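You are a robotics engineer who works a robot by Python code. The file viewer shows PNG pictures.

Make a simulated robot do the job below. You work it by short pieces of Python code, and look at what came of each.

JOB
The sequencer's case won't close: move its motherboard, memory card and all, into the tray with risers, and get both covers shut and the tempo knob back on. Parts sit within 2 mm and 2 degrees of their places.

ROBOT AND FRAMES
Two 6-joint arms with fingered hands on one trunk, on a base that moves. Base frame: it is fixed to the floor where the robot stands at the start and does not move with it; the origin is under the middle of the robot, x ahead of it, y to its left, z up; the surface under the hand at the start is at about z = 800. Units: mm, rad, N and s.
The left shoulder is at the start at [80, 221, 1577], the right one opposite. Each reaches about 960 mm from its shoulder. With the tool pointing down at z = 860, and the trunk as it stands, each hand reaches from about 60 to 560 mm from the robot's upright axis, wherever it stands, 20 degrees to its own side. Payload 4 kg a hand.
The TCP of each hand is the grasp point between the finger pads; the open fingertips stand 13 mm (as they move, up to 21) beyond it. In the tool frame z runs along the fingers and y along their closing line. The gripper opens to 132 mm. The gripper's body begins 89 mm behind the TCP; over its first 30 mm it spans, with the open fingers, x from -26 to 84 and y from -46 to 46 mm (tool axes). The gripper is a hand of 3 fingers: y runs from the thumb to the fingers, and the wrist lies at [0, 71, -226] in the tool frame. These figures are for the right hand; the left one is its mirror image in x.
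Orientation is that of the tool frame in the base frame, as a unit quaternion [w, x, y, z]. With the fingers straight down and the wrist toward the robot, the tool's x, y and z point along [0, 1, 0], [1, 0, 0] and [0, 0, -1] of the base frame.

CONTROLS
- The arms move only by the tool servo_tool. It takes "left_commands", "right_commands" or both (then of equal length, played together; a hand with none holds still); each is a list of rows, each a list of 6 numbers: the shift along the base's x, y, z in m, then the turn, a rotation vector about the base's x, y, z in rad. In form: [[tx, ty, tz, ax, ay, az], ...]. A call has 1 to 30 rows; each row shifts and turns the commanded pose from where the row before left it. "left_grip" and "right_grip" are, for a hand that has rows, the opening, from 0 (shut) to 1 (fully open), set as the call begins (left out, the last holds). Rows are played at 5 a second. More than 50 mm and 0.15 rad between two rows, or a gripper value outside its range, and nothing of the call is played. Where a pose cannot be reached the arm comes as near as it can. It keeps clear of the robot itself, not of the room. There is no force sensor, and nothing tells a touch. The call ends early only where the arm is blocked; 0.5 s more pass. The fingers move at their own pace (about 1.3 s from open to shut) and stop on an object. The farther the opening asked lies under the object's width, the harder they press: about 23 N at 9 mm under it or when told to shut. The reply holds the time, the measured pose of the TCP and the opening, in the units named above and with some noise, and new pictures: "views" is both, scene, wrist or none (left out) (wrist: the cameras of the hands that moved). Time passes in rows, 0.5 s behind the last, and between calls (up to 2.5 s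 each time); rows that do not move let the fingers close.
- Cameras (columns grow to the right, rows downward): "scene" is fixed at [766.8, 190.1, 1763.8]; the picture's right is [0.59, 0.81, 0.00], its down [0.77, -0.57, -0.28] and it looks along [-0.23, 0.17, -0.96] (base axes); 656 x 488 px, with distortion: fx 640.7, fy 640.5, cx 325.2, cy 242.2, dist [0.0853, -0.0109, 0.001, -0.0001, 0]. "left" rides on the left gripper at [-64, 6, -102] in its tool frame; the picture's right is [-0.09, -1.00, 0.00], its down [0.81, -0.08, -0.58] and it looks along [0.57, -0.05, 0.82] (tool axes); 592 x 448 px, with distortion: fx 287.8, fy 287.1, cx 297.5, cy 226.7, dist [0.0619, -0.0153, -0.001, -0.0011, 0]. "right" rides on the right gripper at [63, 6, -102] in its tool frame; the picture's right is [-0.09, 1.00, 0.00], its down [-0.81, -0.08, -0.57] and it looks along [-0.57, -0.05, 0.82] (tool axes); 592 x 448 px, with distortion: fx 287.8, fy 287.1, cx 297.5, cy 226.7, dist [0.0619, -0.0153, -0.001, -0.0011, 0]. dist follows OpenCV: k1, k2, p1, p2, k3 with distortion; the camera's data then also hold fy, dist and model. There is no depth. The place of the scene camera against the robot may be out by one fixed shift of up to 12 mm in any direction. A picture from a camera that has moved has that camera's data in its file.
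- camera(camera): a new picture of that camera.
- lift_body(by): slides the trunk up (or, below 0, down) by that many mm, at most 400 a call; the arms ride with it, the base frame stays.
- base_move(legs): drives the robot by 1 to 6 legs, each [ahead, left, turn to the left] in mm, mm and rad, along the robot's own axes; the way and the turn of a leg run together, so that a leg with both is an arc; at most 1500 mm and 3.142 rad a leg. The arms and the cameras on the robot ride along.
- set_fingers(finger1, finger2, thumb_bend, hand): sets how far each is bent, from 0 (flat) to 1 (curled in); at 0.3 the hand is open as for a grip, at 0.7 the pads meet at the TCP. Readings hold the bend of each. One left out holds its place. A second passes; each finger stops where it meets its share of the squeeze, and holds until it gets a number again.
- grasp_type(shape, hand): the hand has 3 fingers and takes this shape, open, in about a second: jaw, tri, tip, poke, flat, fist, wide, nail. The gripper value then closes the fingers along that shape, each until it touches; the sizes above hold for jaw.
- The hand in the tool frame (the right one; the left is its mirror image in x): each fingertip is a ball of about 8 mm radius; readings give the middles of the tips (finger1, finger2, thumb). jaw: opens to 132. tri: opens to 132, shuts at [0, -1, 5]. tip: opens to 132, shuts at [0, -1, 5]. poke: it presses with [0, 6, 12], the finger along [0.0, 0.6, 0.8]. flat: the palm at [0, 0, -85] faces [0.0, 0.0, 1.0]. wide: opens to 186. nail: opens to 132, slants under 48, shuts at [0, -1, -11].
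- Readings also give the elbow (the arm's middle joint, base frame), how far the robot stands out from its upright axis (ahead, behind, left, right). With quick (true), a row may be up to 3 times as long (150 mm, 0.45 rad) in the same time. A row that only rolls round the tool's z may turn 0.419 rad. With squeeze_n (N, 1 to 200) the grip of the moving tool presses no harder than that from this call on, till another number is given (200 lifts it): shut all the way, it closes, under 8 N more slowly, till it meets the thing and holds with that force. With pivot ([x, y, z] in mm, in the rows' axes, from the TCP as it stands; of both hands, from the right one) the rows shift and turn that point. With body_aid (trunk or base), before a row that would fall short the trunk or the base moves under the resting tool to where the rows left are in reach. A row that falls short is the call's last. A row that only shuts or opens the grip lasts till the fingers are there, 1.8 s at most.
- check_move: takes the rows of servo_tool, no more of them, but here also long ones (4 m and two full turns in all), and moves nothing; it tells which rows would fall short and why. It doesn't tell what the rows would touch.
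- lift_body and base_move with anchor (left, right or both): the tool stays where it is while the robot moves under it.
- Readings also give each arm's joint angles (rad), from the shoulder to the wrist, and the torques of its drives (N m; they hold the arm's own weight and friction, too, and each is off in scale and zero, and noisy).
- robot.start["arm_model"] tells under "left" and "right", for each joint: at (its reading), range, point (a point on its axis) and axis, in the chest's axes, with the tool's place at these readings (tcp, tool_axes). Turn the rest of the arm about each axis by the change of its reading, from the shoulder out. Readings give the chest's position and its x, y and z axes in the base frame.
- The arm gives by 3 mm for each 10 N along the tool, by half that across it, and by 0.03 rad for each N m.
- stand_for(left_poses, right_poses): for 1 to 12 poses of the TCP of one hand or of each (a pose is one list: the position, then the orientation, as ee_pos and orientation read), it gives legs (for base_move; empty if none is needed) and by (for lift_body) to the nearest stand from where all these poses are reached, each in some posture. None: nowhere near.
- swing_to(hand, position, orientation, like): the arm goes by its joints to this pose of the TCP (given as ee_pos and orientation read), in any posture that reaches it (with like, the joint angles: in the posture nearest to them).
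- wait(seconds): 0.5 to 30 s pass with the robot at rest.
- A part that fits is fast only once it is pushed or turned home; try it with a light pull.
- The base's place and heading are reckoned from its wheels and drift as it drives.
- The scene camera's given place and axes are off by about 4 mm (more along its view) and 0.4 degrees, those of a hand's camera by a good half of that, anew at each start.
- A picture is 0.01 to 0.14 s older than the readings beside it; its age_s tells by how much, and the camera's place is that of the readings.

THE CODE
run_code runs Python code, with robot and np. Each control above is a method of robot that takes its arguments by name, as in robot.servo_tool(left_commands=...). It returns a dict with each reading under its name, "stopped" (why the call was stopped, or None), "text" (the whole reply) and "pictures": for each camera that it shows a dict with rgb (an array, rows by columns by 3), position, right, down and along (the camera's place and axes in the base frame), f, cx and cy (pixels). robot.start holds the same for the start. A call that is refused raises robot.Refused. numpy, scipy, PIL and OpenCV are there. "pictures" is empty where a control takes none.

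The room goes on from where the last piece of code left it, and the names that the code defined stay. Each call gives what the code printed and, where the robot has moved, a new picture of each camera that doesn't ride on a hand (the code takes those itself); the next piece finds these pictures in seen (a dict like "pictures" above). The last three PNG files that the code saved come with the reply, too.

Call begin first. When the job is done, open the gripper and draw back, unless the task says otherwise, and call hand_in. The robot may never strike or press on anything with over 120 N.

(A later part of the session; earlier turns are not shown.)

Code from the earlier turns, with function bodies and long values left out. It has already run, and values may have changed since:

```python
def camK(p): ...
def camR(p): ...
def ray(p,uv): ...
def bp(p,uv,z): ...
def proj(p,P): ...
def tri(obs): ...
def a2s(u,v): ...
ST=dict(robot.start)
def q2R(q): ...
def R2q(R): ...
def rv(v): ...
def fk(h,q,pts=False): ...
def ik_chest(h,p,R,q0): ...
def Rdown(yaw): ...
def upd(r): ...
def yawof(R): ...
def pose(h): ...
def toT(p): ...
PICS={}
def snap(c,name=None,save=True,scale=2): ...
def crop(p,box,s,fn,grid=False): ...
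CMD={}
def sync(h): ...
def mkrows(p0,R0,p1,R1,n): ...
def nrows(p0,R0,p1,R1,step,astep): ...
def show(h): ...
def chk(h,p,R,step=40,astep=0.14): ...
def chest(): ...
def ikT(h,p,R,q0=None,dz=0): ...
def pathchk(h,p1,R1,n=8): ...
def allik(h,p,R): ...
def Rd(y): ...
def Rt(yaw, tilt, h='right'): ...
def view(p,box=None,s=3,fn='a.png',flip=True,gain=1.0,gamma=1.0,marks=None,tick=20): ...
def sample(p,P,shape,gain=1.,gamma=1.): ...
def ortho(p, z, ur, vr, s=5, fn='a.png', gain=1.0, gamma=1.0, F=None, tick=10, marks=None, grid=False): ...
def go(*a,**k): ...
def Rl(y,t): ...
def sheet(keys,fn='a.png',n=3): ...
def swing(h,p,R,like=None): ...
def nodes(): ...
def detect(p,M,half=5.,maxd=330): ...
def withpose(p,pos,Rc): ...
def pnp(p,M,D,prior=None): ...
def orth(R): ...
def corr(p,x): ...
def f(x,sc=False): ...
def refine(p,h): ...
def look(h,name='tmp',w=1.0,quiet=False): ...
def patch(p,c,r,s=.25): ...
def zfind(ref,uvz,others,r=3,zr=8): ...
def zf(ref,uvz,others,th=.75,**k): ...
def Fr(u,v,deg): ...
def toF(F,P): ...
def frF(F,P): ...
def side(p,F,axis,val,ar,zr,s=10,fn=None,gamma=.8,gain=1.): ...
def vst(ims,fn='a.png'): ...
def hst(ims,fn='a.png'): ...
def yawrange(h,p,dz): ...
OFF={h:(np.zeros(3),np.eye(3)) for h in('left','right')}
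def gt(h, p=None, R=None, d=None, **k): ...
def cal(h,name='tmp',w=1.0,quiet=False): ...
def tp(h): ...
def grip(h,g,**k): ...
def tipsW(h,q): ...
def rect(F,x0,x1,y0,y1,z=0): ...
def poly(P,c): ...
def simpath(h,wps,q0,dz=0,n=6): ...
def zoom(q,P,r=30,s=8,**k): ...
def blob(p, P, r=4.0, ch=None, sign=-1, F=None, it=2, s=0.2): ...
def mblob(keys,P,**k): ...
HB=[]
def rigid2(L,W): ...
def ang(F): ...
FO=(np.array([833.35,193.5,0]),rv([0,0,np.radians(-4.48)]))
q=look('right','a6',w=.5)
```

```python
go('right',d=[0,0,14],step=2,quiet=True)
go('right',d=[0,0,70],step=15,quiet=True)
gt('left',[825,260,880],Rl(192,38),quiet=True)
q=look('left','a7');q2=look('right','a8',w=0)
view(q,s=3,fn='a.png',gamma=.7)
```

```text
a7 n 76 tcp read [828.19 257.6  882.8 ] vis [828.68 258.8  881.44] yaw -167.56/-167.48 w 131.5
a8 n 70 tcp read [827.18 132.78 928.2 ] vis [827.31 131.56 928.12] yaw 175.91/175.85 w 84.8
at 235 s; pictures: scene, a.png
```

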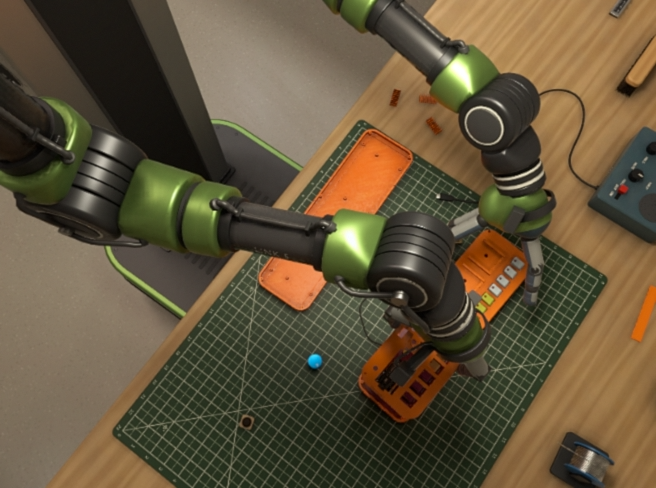

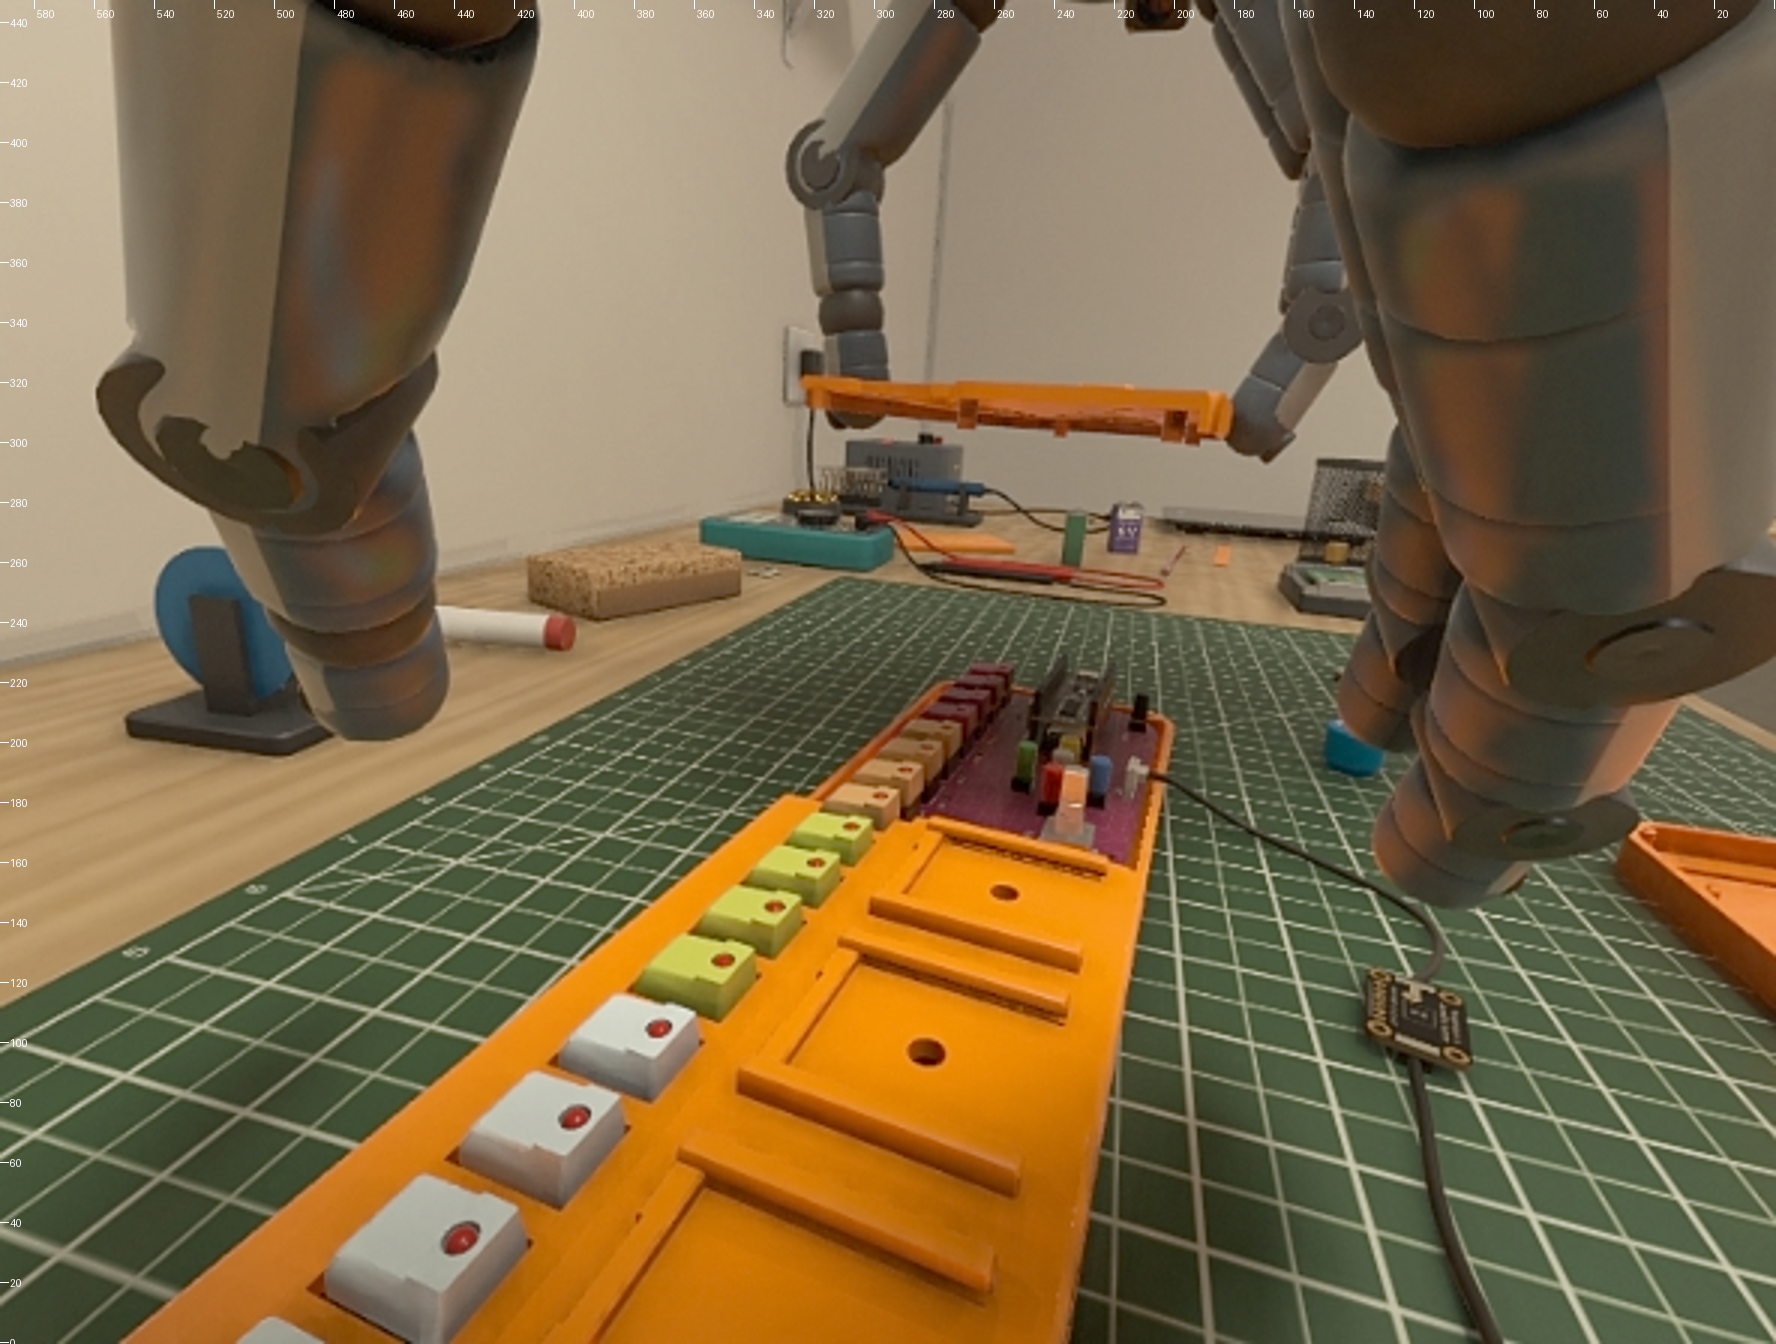

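```python
q3=PICS['a3']
# cover A frame in tool coordinates
A_in=(q3['Rv'].T@(FO[0]-q3['tcpv']),q3['Rv'].T@FO[1])
def held(q,IN): return (q['tcpv']+q['Rv']@IN[0],q['Rv']@IN[1])
Fh=held(PICS['a8'],A_in)
vst([side(PICS['a7'],Fh,'y',y,(-65,65),(806,834),s=12) for y in(-32,-122)])
print(ST['trunk travel left (down, up)'],chest()[0])
def simpath(h,wps,q0,dc=(0,0,0),n=5):
    q=np.array(q0,float);mm=9;ee=0;first=True
    for (p0,y0),(p1,y1) in zip(wps[:-1],wps[1:]):
        for i in range(0 if first else 1,n+1):
            t=i/n;q,e,m=ikT(h,np.array(p0)*(1-t)+np.array(p1)*t-np.array(dc),Rd(y0+(y1-y0)*t),q);mm=min(mm,m);ee=max(ee,e)
        first=False
    return round(float(mm),2),round(float(ee),3)
for dz in(45,55,65,75):
  for pa in([790,-95],[770,-95]):
    print(dz,pa,simpath('right',[([828,130,880],175),([800,0,860],120),(pa+[850],60),(pa+[850],-20),(pa+[816],-20)],ST['right_joint angles'],(0,0,dz)))
```

```text
[-749.0, 91.0] [ 279.94  203.12 1496.1 ]
45 [790, -95] (0.05, 0.0)
45 [770, -95] (0.01, 0.0)
55 [790, -95] (0.09, 0.0)
55 [770, -95] (0.05, 0.0)
65 [790, -95] (0.14, 0.009)
65 [770, -95] (0.09, 0.0)
75 [790, -95] (0.18, 0.034)
75 [770, -95] (0.13, 0.0)
at 235 s; pictures: a.png
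```

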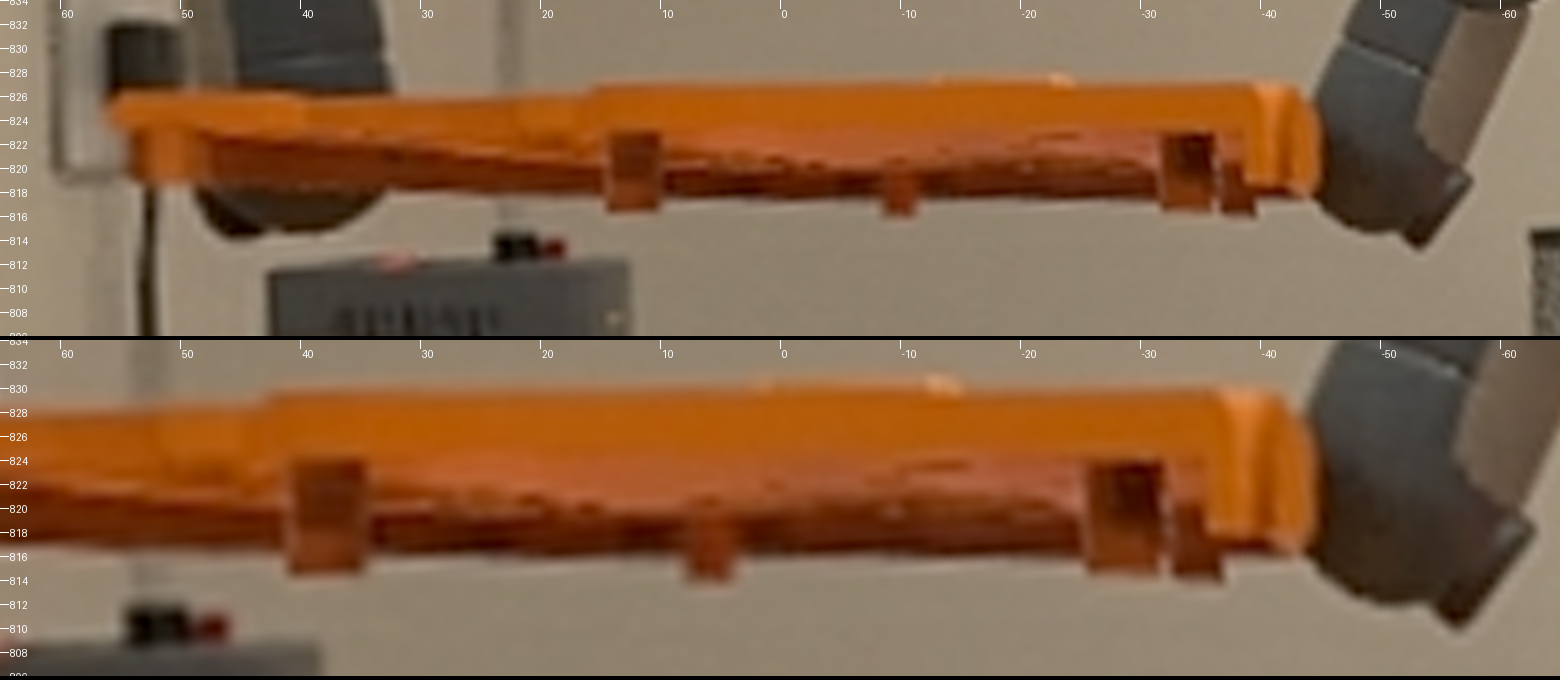

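```python
gt('left',[790,380,930],Rl(205,10),quiet=True)
def lift(by):
    r=upd(robot.lift_body(by=by));upd(robot.wait(seconds=1))
    for h in('left','right'): sync(h)
    print(chest()[0],ST['trunk travel left (down, up)'])
go('right',[790,-40,880],Rd(150),step=20,astep=.08,quiet=True)
go('right',[780,-100,850],Rd(140),step=20,astep=.08,quiet=True)
lift(66)
go('right',[778,-100,850],Rd(100),step=20,astep=.08,quiet=True)
go('right',[778,-102,846],Rd(40),step=20,astep=.08)
go('right',[778,-105,840],Rd(-20),step=20,astep=.08)
q=cal('right','a9');print(chest()[0])
view(q,s=2,fn='a.png')
```

```text
left pos [794.34 379.21 933.9 ] yaw -154.7 z [ 0.07 -0.16 -0.98] w 131.5 q [-0.141, -0.044, 0.0, 1.833, -0.25, -1.117, -2.487]
  err [2.85 0.9  3.04]
right pos [791.52 -42.69 882.4 ] yaw 150.4 z [-0.  0. -1.] w 84.7 q [0.009, -0.047, 0.0, 1.695, -0.386, -1.058, -2.513]
  err [ 1.52 -2.69  2.4 ]
right pos [ 782.3  -100.79  851.8 ] yaw 140.3 z [-0.  0. -1.] w 84.7 q [0.14, -0.038, 0.0, 1.597, -0.435, -0.991, -2.426]
  err [ 2.3  -0.79  1.8 ]
[ 279.41  202.76 1559.5 ] [-815.0, 25.0]
right pos [ 776.75 -101.78  846.4 ] yaw 39.8 z [ 0.  0. -1.] w 84.7 q [0.117, 0.321, 0.0, 0.932, -0.478, -1.761, -0.75]
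  err [-1.25  0.22  0.4 ]
right pos [ 779.84 -102.96  841.5 ] yaw -20.2 z [-0. -0. -1.] w 84.7 q [0.257, 0.436, 0.0, 0.73, 0.08, -1.855, 0.119]
  err [1.84 2.04 1.5 ]
a9 n 89 tcp read [ 779.37 -103.12  841.4 ] vis [ 780.74 -102.53  841.06] yaw -20.17/-20.13 w 84.7
   off [-2.74 -2.47 -1.06] [0.21 0.07 0.13]
[ 280.74  202.34 1562.4 ]
at 252 s; pictures: scene, a.png
```

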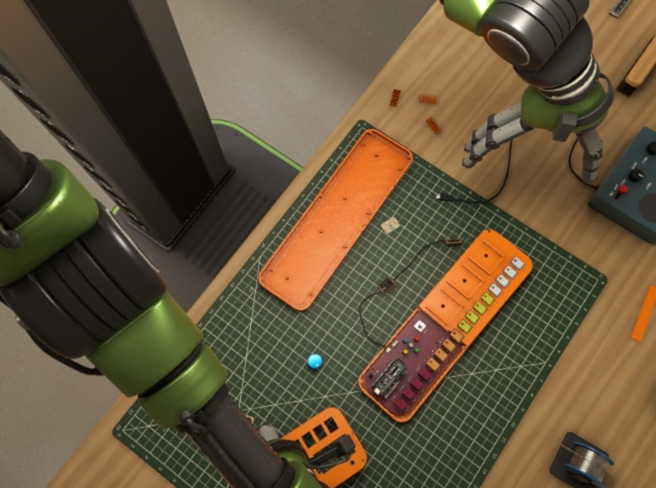

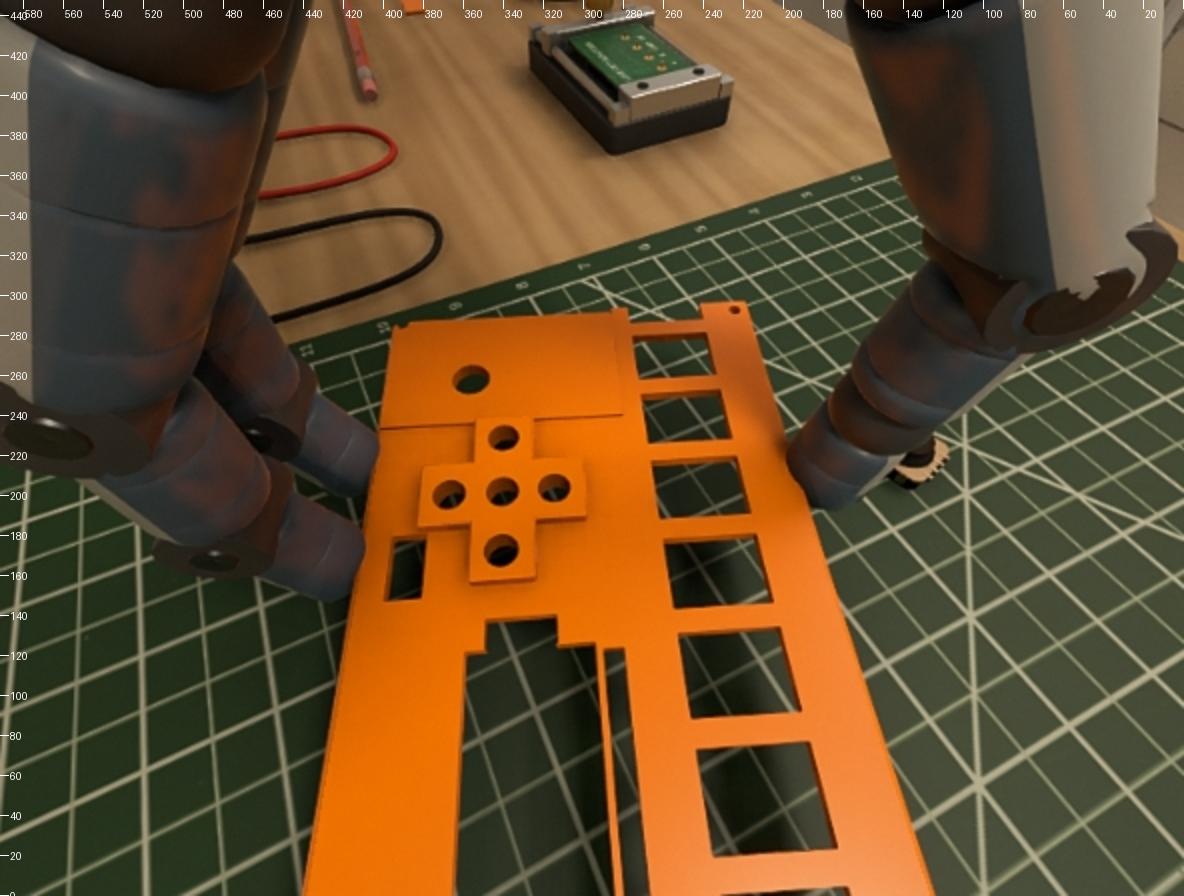

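```python
def down(h,z0,zs,R=None,tol=1.0):
    p,R0=tp(h)
    gt(h,[p[0],p[1],z0],R,step=5,quiet=True);cal(h,'tmp',quiet=True)
    for z in zs:
        gt(h,[p[0],p[1],z],R,step=1.5,quiet=True)
        q=look(h,'tmp',w=.5,quiet=True);print(z,q['tcpv'],q['n'],ST[h+'_joint torques'][1],ST[h+'_joint torques'][3])
        if q['tcpv'][2]>z+tol: break
    return q
q=down('right',822,[818,816.5,815,813.5],tol=1.3)
```

```text
818 [ 780.98 -101.3   819.22] 88 18.06 4.8
816.5 [ 781.   -101.29  819.23] 88 18.18 5.17
at 257 s; pictures: scene
```

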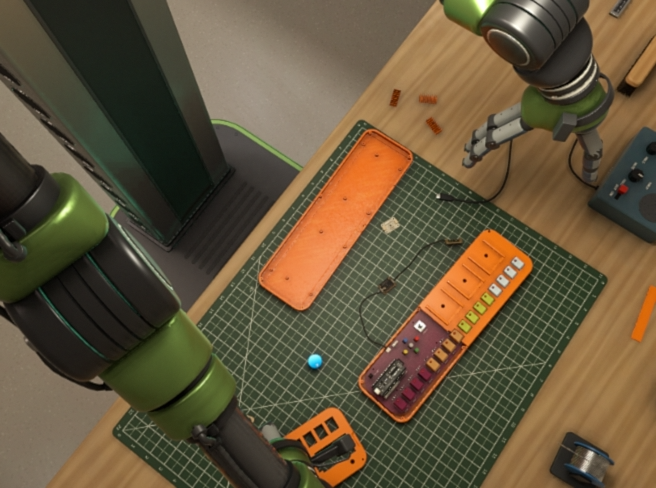

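```python
for i in range(4):
    go('right',d=[0,0,-1.5],quiet=True)
    q=look('right',w=.5,quiet=True);print(tp('right')[0][2],q['tcpv'],ST['right_joint torques'],ST['right_fingertips'])
    if ST['right_joint torques'][1]<17: break
```

```text
815.0 [ 780.5  -100.83  816.7 ] [-1.79, 18.5, 0.05, 4.76, -0.02, -0.15, 0.17] [[12.7, 50.6, 5.6], [-12.5, 51.0, 5.1], [1.5, -51.4, 3.6]]
right pos [ 779.61 -102.68  816.8 ] yaw -20.1 z [ 0. -0. -1.] w 84.5 q [0.255, 0.529, 0.0, 0.483, 0.079, -1.698, 0.106]
  err [1.64 0.16 2.72]
813.5 [ 781.   -101.06  816.36] [-2.13, 17.01, 0.23, 4.44, 0.0, 0.06, 0.2] [[12.7, 50.6, 5.6], [-12.5, 51.0, 5.1], [1.5, -51.4, 3.6]]
right pos [ 780.05 -102.61  816.7 ] yaw -20.0 z [ 0.01 -0.   -1.  ] w 84.1 q [0.255, 0.543, 0.0, 0.454, 0.079, -1.682, 0.106]
  err [2.08 0.23 4.12]
812.0 [ 781.6  -101.25  816.14] [-2.18, 14.29, 0.28, 3.59, 0.06, 0.79, 0.16] [[12.7, 50.6, 5.6], [-11.8, 50.2, 5.5], [0.4, -52.5, 4.7]]
at 261 s; pictures: scene
```

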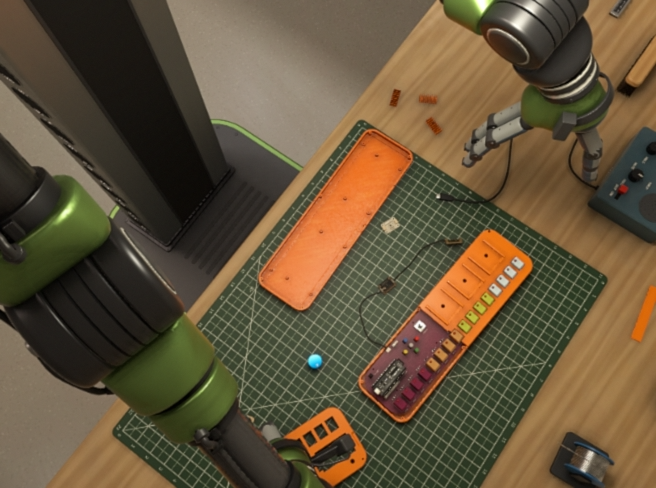

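```python
go('right',d=[0,0,2],quiet=True)
grip('right',.76)
q=look('right','a10')
grip('right',.5,squeeze_n=10)
q=look('right','a11')
go('right',d=[0,0,12],step=2,quiet=True)
q=look('right','a12')
hst([view(PICS[k],(160,0,460,330),s=2,fn=None) for k in('a10','a11','a12')])
```

```text
right pos [ 779.99 -102.48  816.8 ] yaw -20.0 z [ 0.01 -0.01 -1.  ] w 84.0 q [0.253, 0.527, 0.0, 0.485, 0.08, -1.698, 0.11]
  err [2.02 0.35 2.22]
right w 100.7 [[11.8, 62.2, 4.6], [-12.5, 59.2, 4.9], [0.2, -59.5, 4.2]] [0.37, 0.39, 0.4] t 262.7
a10 n 93 tcp read [ 778.96 -101.74  817.1 ] vis [ 781.57 -100.    816.87] yaw -20.17/-20.12 w 94.9
right w 84.8 [[11.5, 53.4, 5.1], [-12.3, 52.5, 4.6], [-0.2, -49.5, 3.2]] [0.43, 0.43, 0.46] t 264.5
a11 n 97 tcp read [ 779.35 -101.86  816.6 ] vis [ 782.06 -100.19  816.36] yaw -20.17/-20.13 w 84.9
a12 n 95 tcp read [ 777.76 -101.57  825.9 ] vis [ 780.19 -100.26  827.1 ] yaw -20.09/-20.13 w 84.6
at 268 s; pictures: scene, a.png
```

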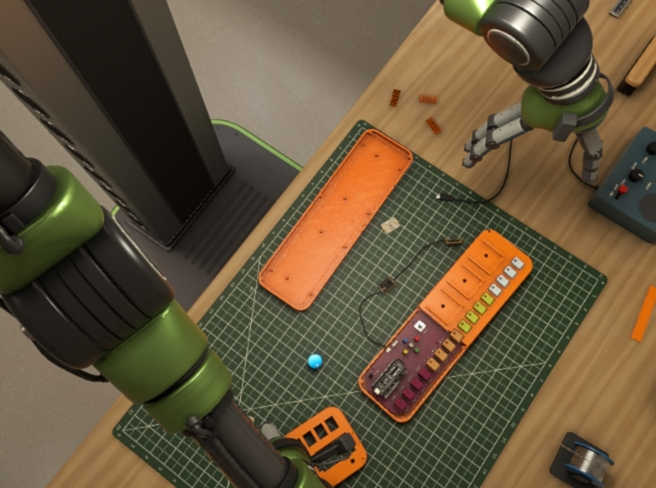

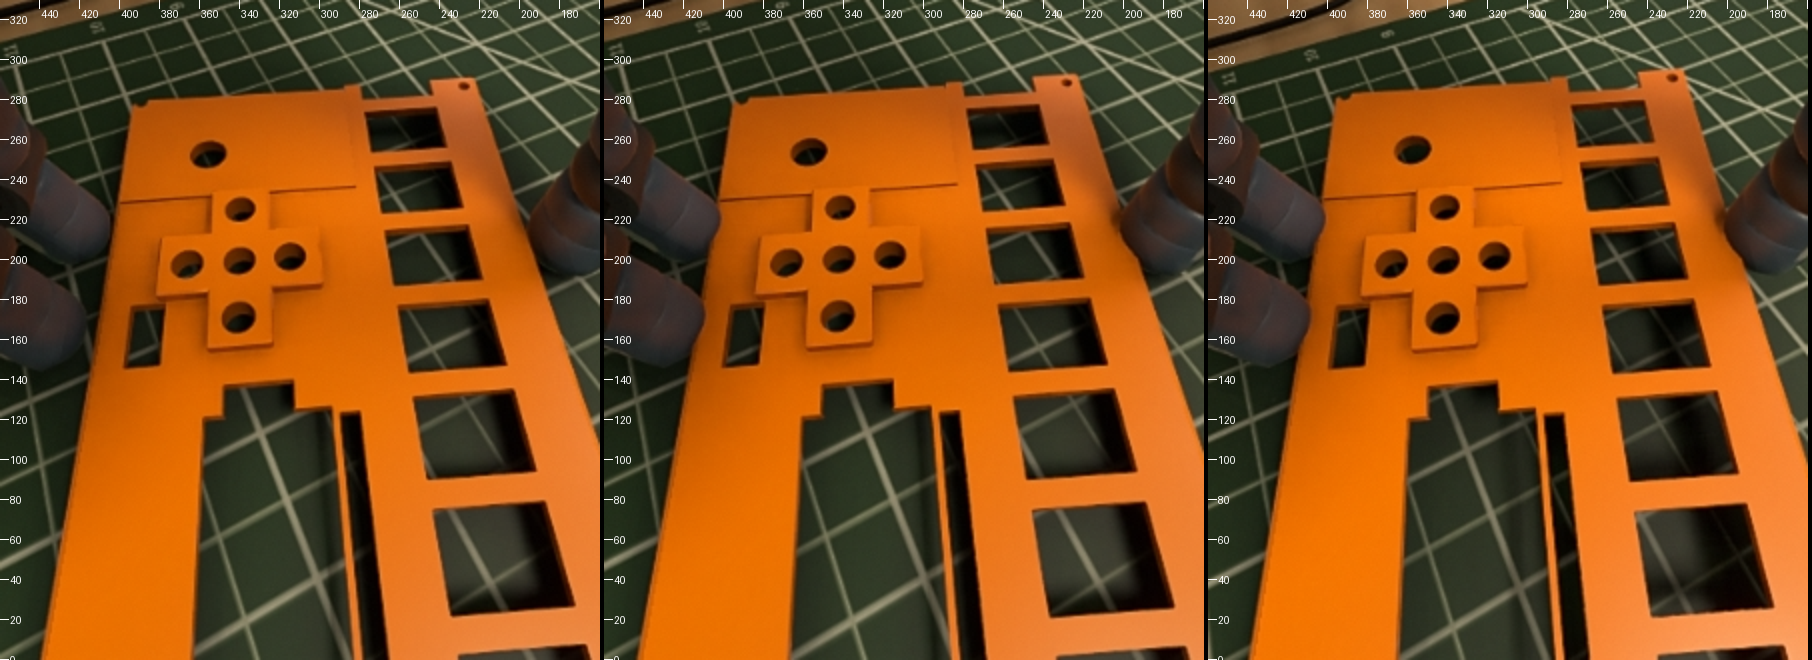

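```python
go('right',d=[0,0,-11.5],step=1.5,quiet=True)
q=look('right');print(ST['right_joint torques'])
grip('right',.8)
go('right',d=[0,0,8],step=3,quiet=True)
go('right',d=[0,0,25],step=10,quiet=True)
q=look('right','a13')
go('right',[778,-100,850],Rd(70),quiet=True)
go('right',[778,-80,880],Rd(140),quiet=True)
q=look('right','a14')
go('right',[790,80,900],Rd(160),quiet=True)
lift(-66)
view(PICS['a14'],s=2,fn='a.png')
```

```text
tmp n 97 tcp read [ 778.55 -101.4   816.4 ] vis [ 779.86 -100.44  816.47] yaw -20.09/-20.11 w 84.5
[-1.86, 17.44, 0.27, 5.06, -0.02, -0.13, 0.24]
right w 107.9 [[11.8, 64.2, 5.3], [-12.7, 63.0, 5.0], [-0.7, -60.9, 2.9]] [0.36, 0.37, 0.38] t 272.5
a13 n 151 tcp read [ 778.18 -101.91  849.2 ] vis [ 779.69 -100.16  849.2 ] yaw -20.09/-20.13 w 104.5
a14 n 244 tcp read [778.61 -78.15 879.9 ] vis [778.47 -78.94 880.47] yaw 139.84/139.79 w 104.5
[ 278.28  202.17 1497.3 ] [-749.0, 91.0]
at 287 s; pictures: scene, a.png
```

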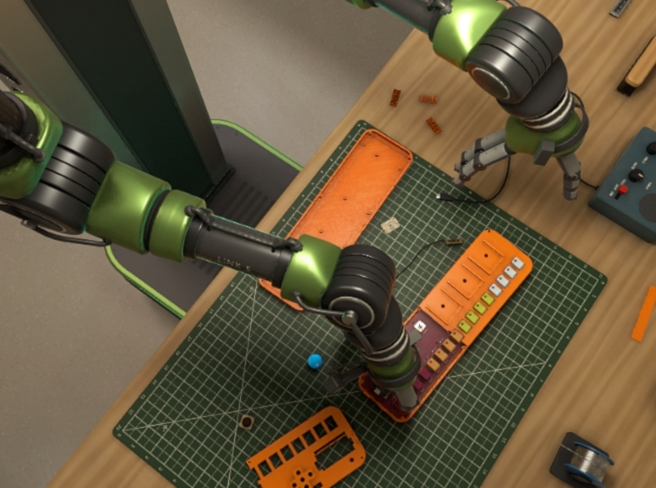

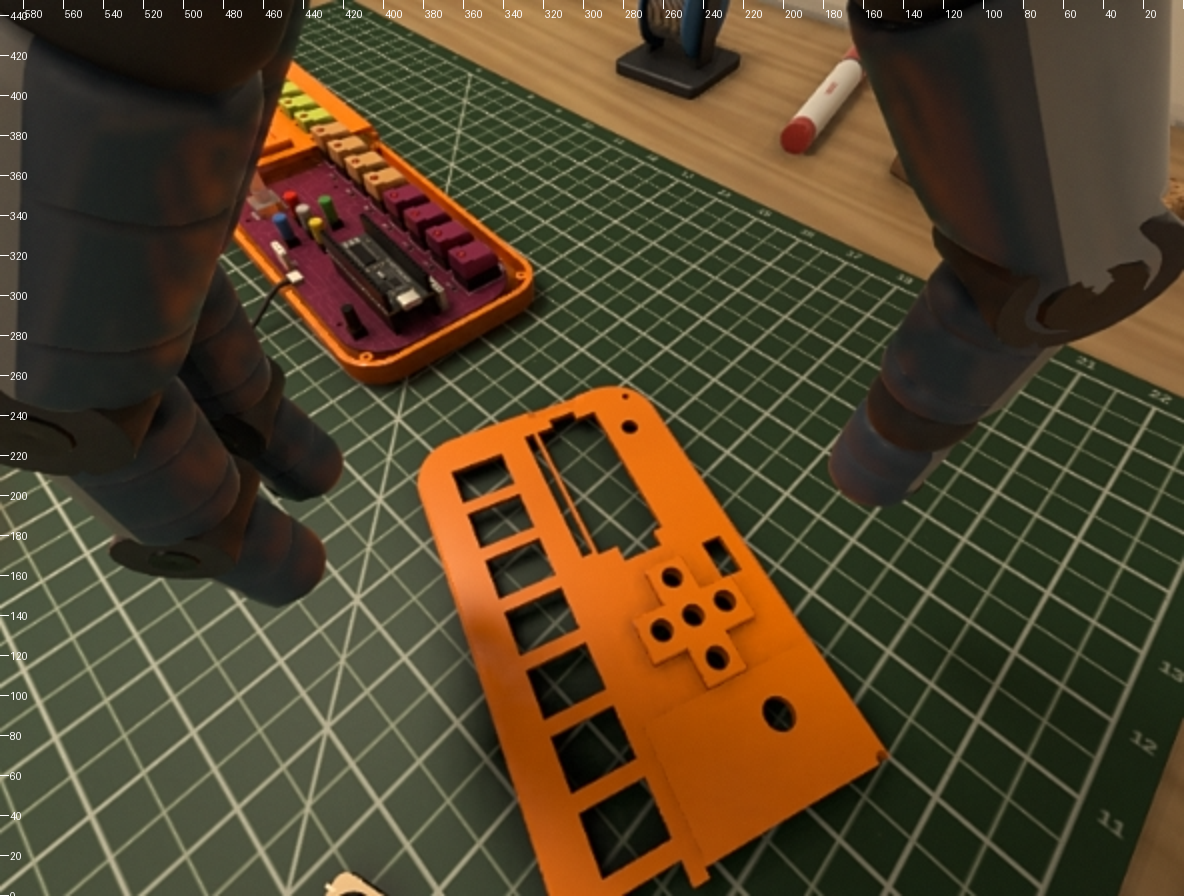

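```python
q=look('right','x0',w=0);print(toF(FO,tipsW('right',q)),ST['right_joint torques'],ST['right_bend'],pose('left')[0])
go('right',d=[0,0,60],step=10,check=False)
q=look('right','x1');print(ST['right_joint torques'])
hst([view(PICS[k],(60,0,520,330),s=2,fn=None) for k in('x0','x1')])
```

```text
x0 n 126 tcp read [791.79  79.11 839.1 ] vis [791.74  78.75 838.74] yaw 159.66/159.79 w 106.4
[[ -94.86 -113.38  833.7 ]
 [ -87.75  -89.62  833.24]
 [  27.7  -134.5   833.76]] [-2.13, 8.2, 0.21, 5.46, 0.03, 0.33, 0.22] [0.38, 0.38, 0.37] [793.7  379.52 932.8 ]
right pos [789.97  78.32 895.8 ] yaw 159.7 z [-0.01  0.   -1.  ] w 104.3 q [-0.286, -0.009, 0.0, 1.693, -0.449, -1.145, -2.4]
  err [-1.82 -0.79 -3.3 ]
x1 n 215 tcp read [789.97  78.32 895.7 ] vis [790.66  77.77 895.29] yaw 159.74/159.79 w 104.3
[-2.12, 10.49, 0.17, 7.6, -0.36, 0.59, 0.19]
at 290 s; pictures: scene, a.png
```

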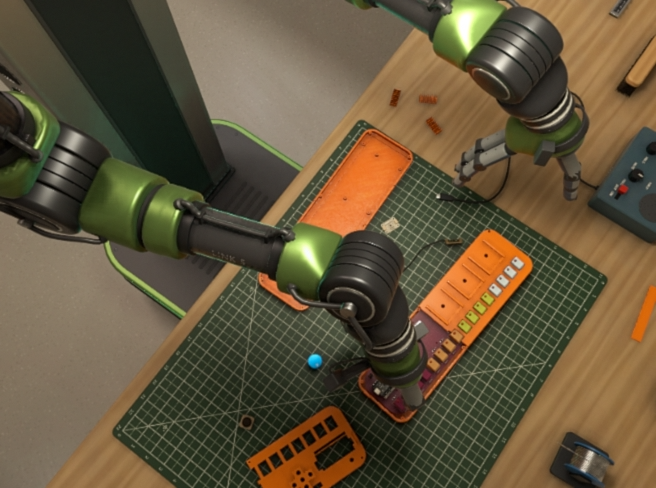

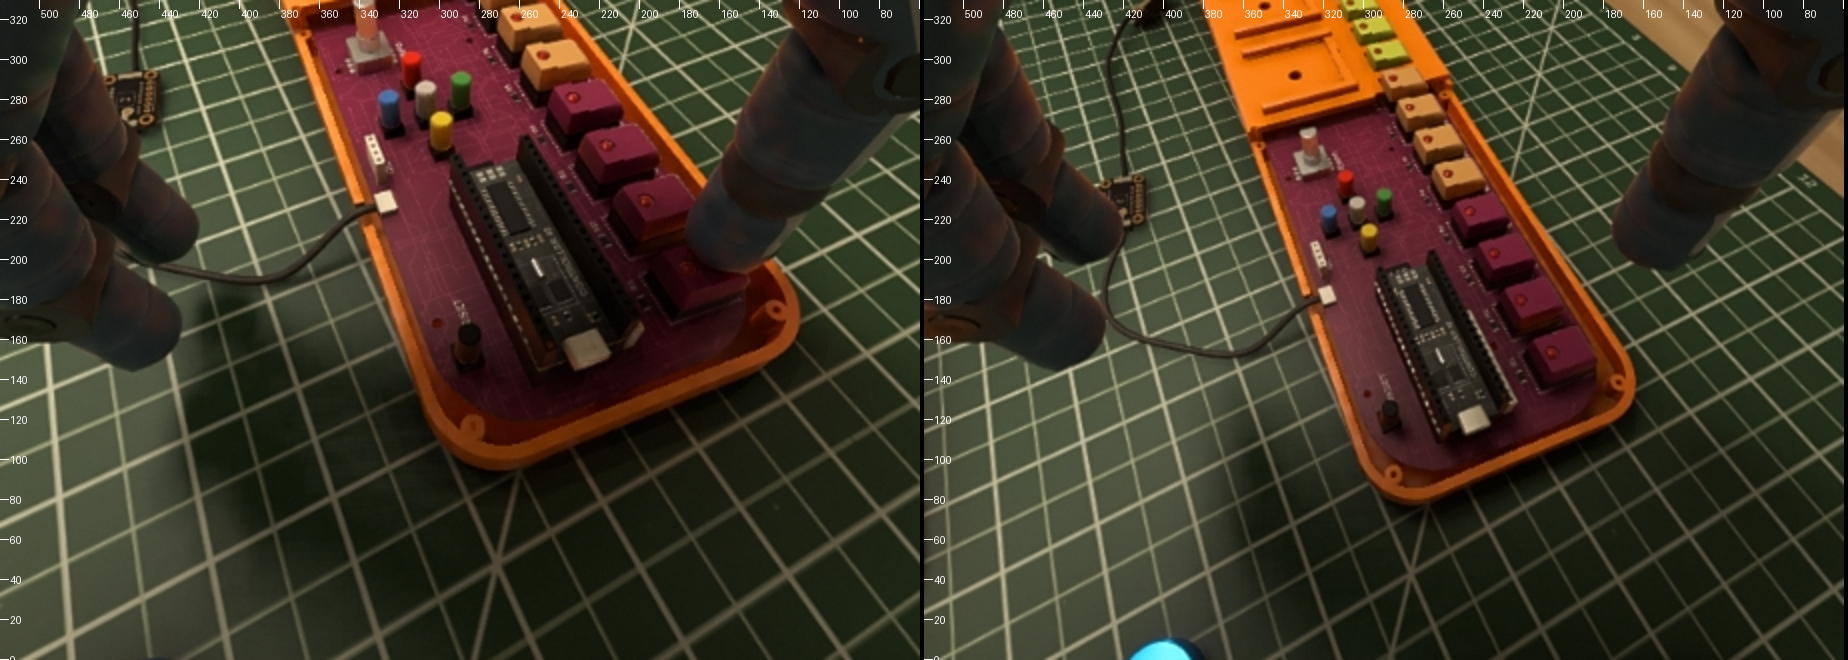

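```python
def lift(by,anchor=None):
    if anchor is None:
        assert all(pose(h)[0][2]+by>880 for h in('left','right')),'hand too low'
    elif anchor!='both':
        assert pose('left' if anchor=='right' else 'right')[0][2]+by>880
    r=upd(robot.lift_body(by=by,**({'anchor':anchor} if anchor else {})));upd(robot.wait(seconds=1))
    for h in('left','right'):
        if anchor not in(h,'both'): CMD[h]=(CMD[h][0]+[0,0,by],CMD[h][1])
        print(h,pose(h)[0],CMD[h][0]); sync(h)
    print(chest()[0],ST['trunk travel left (down, up)'])
RB=Rd(180-4.48)
gt('right',[820,130,890],Rd(170),grip=.84,quiet=True);look('right','b0')
gt('right',frF(FO,[0,60,865]),RB,quiet=True);q=cal('right','b1')
W=[blob(PICS['b1'],frF(FO,h),r=5) for h in HB[:3]]
FB,e=rigid2(HB[:3],W);print(FB[0],ang(FB),e)
ortho(PICS['b0'],815.6,(-55,55),(-160,10),s=9,fn='a.png',F=FO,gamma=.7)
```

```text
right pos [815.44 129.13 885.5 ] yaw 170.3 z [-0.02  0.01 -1.  ] w 109.3 q [-0.354, 0.086, 0.0, 1.557, -0.386, -1.066, -2.499]
  err [-1.79 -0.57 -5.08]
b0 n 171 tcp read [815.6  128.97 885.6 ] vis [816.11 128.23 885.22] yaw 170.29/170.25 w 109.3
right pos [837.03 253.05 860.8 ] yaw 175.6 z [-0.02  0.   -1.  ] w 109.3 q [-0.565, 0.309, 0.0, 1.189, -0.49, -0.99, -2.306]
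  err [ 1.75  0.04 -4.78]
b1 n 92 tcp read [837.09 252.92 860.6 ] vis [837.58 252.17 860.19] yaw 175.57/175.54 w 109.3
   off [-2.31  0.84  5.39] [ 0.18 -0.83  0.12]
[833.22 193.58   0.  ] -4.603969191812625 0.17837377026228296
at 295 s; pictures: scene, a.png
```

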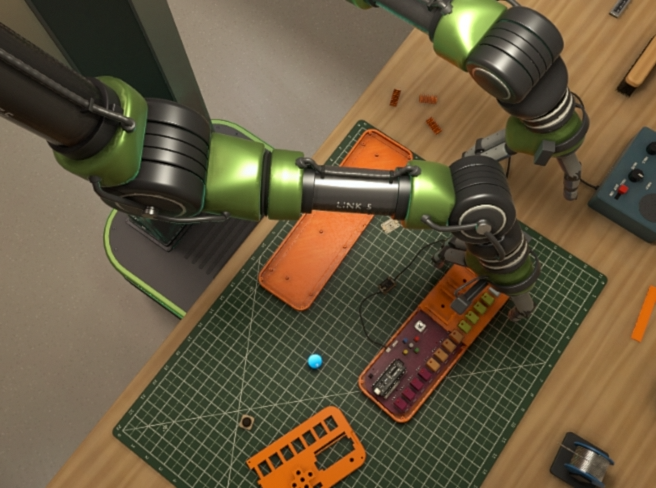

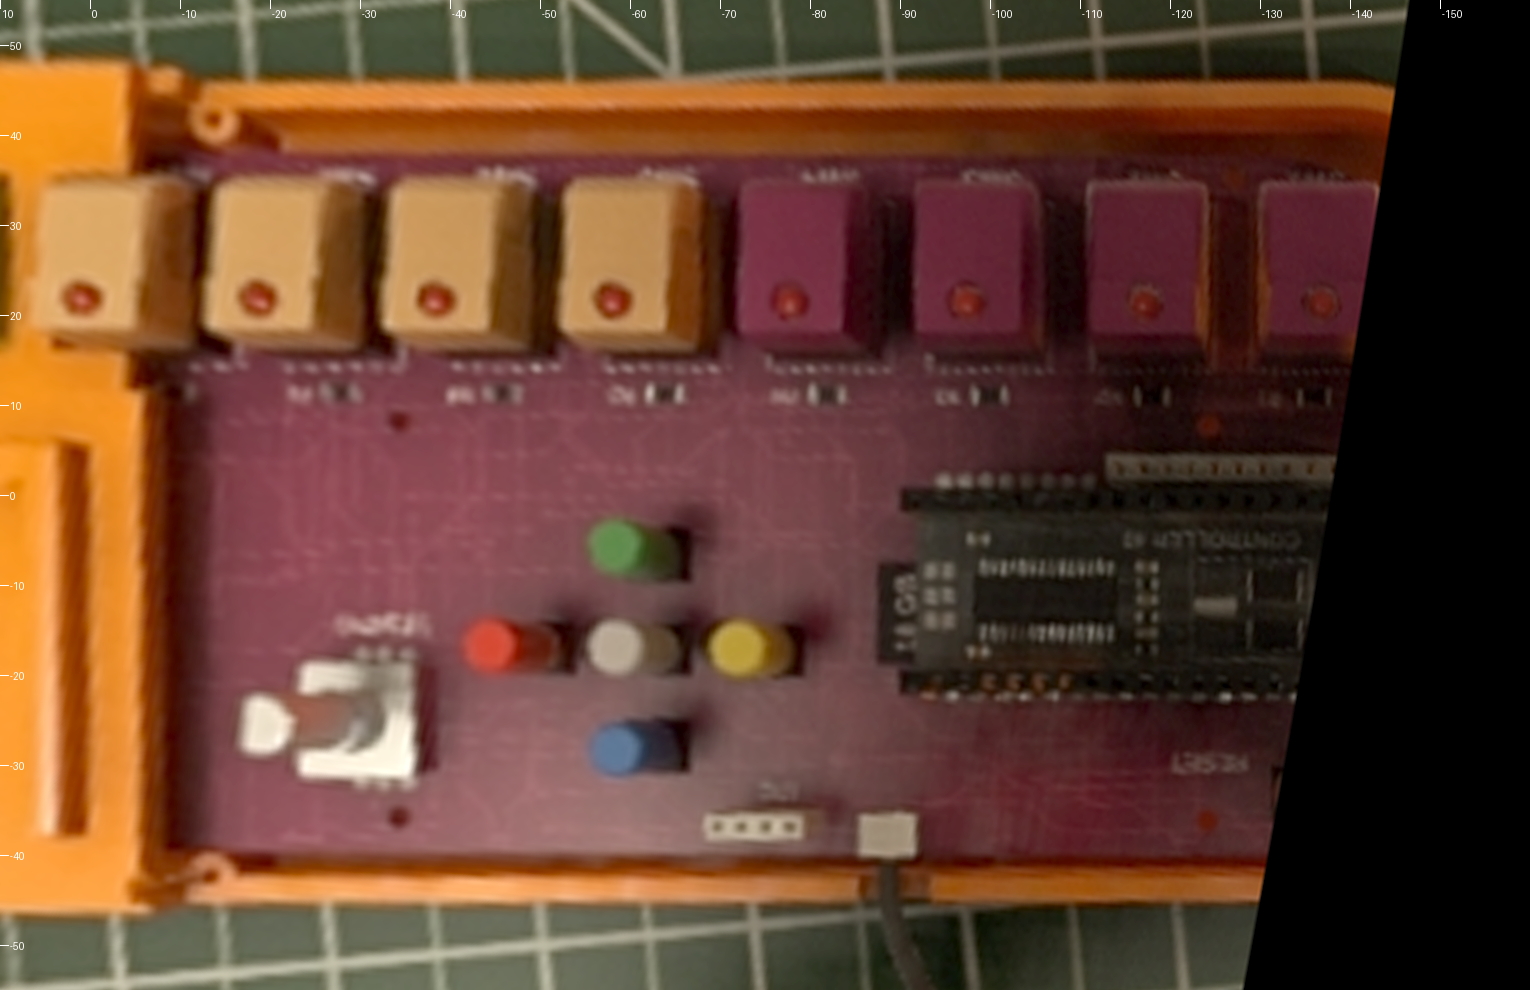

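```python
gb=frF(FB,[0,62,0])
gt('right',gb+[0,0,840],RB,step=8,quiet=True);q=cal('right','b2')
gt('right',gb+[0,0,828.5],RB,step=3,quiet=True);q=cal('right','b3');print(toF(FB,tipsW('right',q)))
grip('right',0.5,squeeze_n=10)
q=look('right','b4');print(toF(FB,tipsW('right',q)),ST['right_joint torques'])
go('right',d=[0,0,5],step=1,quiet=True)
q=look('right','b5');print(ST['right_joint torques'])
hst([view(PICS[k],(160,0,460,330),s=3,fn=None) for k in('b4','b5')])
```

```text
right pos [835.4  255.87 840.8 ] yaw 175.5 z [ 0.  0. -1.] w 109.3 q [-0.574, 0.314, 0.0, 1.121, -0.531, -0.925, -2.248]
  err [-0.49 -0.36 -4.59]
b2 n 70 tcp read [835.43 255.64 840.7 ] vis [836.44 254.68 840.68] yaw 175.66/175.54 w 109.3
   off [-0.55  1.55  4.72] [-0.04 -0.66  0.1 ]
right pos [837.6  256.22 829.8 ] yaw 175.5 z [-0.01 -0.   -1.  ] w 109.3 q [-0.572, 0.335, 0.0, 1.056, -0.545, -0.894, -2.225]
  err [-0.04 -0.71 -3.42]
b3 n 63 tcp read [837.51 256.25 829.7 ] vis [837.96 255.71 829.22] yaw 175.49/175.55 w 109.3
   off [-0.31  1.22  4.  ] [ 0.04 -0.95  0.06]
[[-63.55  50.03 824.95]
 [-63.62  74.43 824.41]
 [ 63.82  62.88 825.4 ]]
right w 85.2 [[12.5, 52.1, 4.7], [-12.6, 52.7, 5.2], [-0.1, -50.9, 4.0]] [0.43, 0.44, 0.45] t 300.9
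b4 n 61 tcp read [837.51 256.25 829.7 ] vis [837.99 255.72 829.21] yaw 175.49/175.56 w 84.9
[[-52.32  49.66 824.78]
 [-51.39  73.46 824.73]
 [ 50.65  62.56 824.96]] [-2.16, 16.8, 0.25, 7.25, -0.32, 0.45, 0.18]
right pos [838.51 256.77 833.3 ] yaw 175.5 z [-0.01 -0.   -1.  ] w 84.9 q [-0.572, 0.33, 0.0, 1.077, -0.538, -0.908, -2.236]
  err [ 0.86 -0.15 -4.92]
b5 n 58 tcp read [838.54 256.87 833.4 ] vis [838.14 255.51 833.97] yaw 175.49/175.53 w 84.9
[-2.14, 17.44, 0.24, 7.52, -0.38, 0.5, 0.16]
at 304 s; pictures: scene, a.png
```

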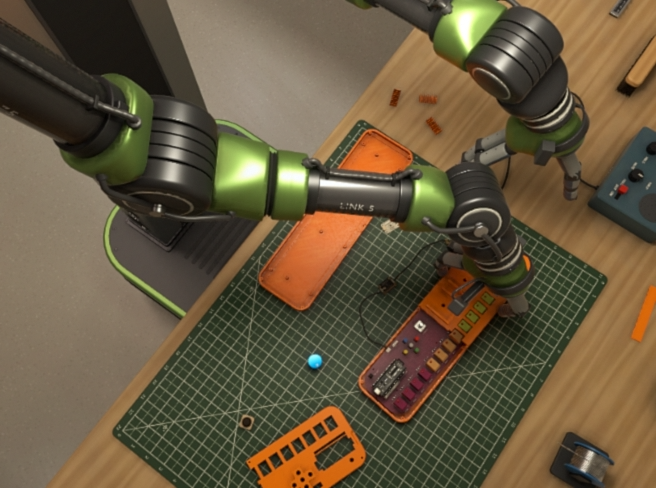

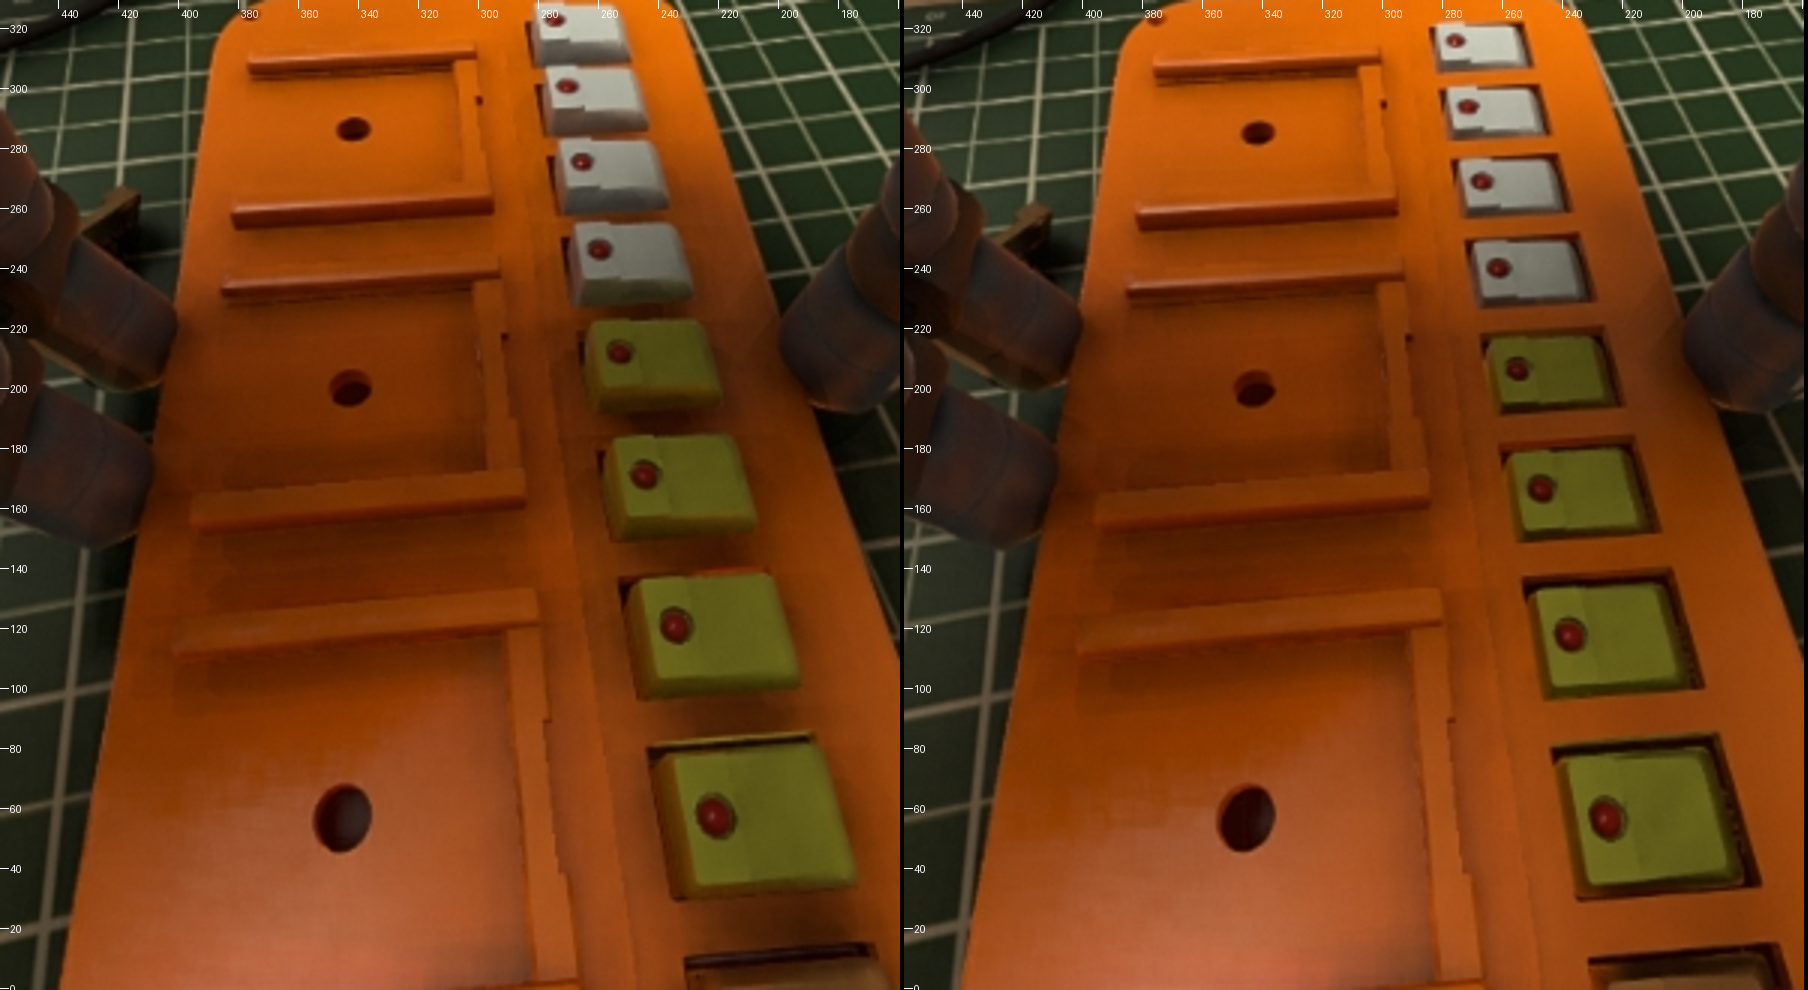

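```python
q3=PICS['b4'];B_in=(q3['Rv'].T@(FB[0]-q3['tcpv']),q3['Rv'].T@FB[1])
go('right',d=[0,0,14],step=1.5,quiet=True)
go('right',d=[0,0,60],step=10,quiet=True)
go('right',[800,130,945],Rd(170),step=20,quiet=True)
sync('right');OFF['right']=(np.zeros(3),np.eye(3))
gt('left',[825,290,885],Rl(192,33),quiet=True)
q=look('left','b6');q2=cal('right','b7',w=0)
view(q,s=3,fn='a.png',gamma=.7)
```

```text
right pos [837.8  257.84 849.2 ] yaw 175.5 z [-0.01 -0.   -1.  ] w 84.9 q [-0.574, 0.318, 0.0, 1.141, -0.518, -0.951, -2.265]
  err [ 0.15  0.91 -3.02]
right pos [836.3  256.42 907.9 ] yaw 175.5 z [-0.01 -0.   -1.  ] w 84.9 q [-0.574, 0.291, 0.0, 1.351, -0.468, -1.114, -2.367]
  err [-1.34 -0.51 -4.32]
right pos [798.41 128.29 942.4 ] yaw 170.0 z [-0.01 -0.   -1.  ] w 84.8 q [-0.372, 0.056, 0.0, 1.756, -0.374, -1.232, -2.55]
  err [-1.59 -1.71 -2.6 ]
b6 n 110 tcp read [826.93 287.34 886.8 ] vis [826.67 287.97 886.4 ] yaw -167.26/-167.33 w 131.5
b7 n 71 tcp read [798.63 128.64 942.3 ] vis [800.65 128.42 941.42] yaw 170.04/170.04 w 84.8
   off [-2.24 -0.14  0.98] [ 0.1  -0.05 -0.01]
at 312 s; pictures: scene, a.png
```

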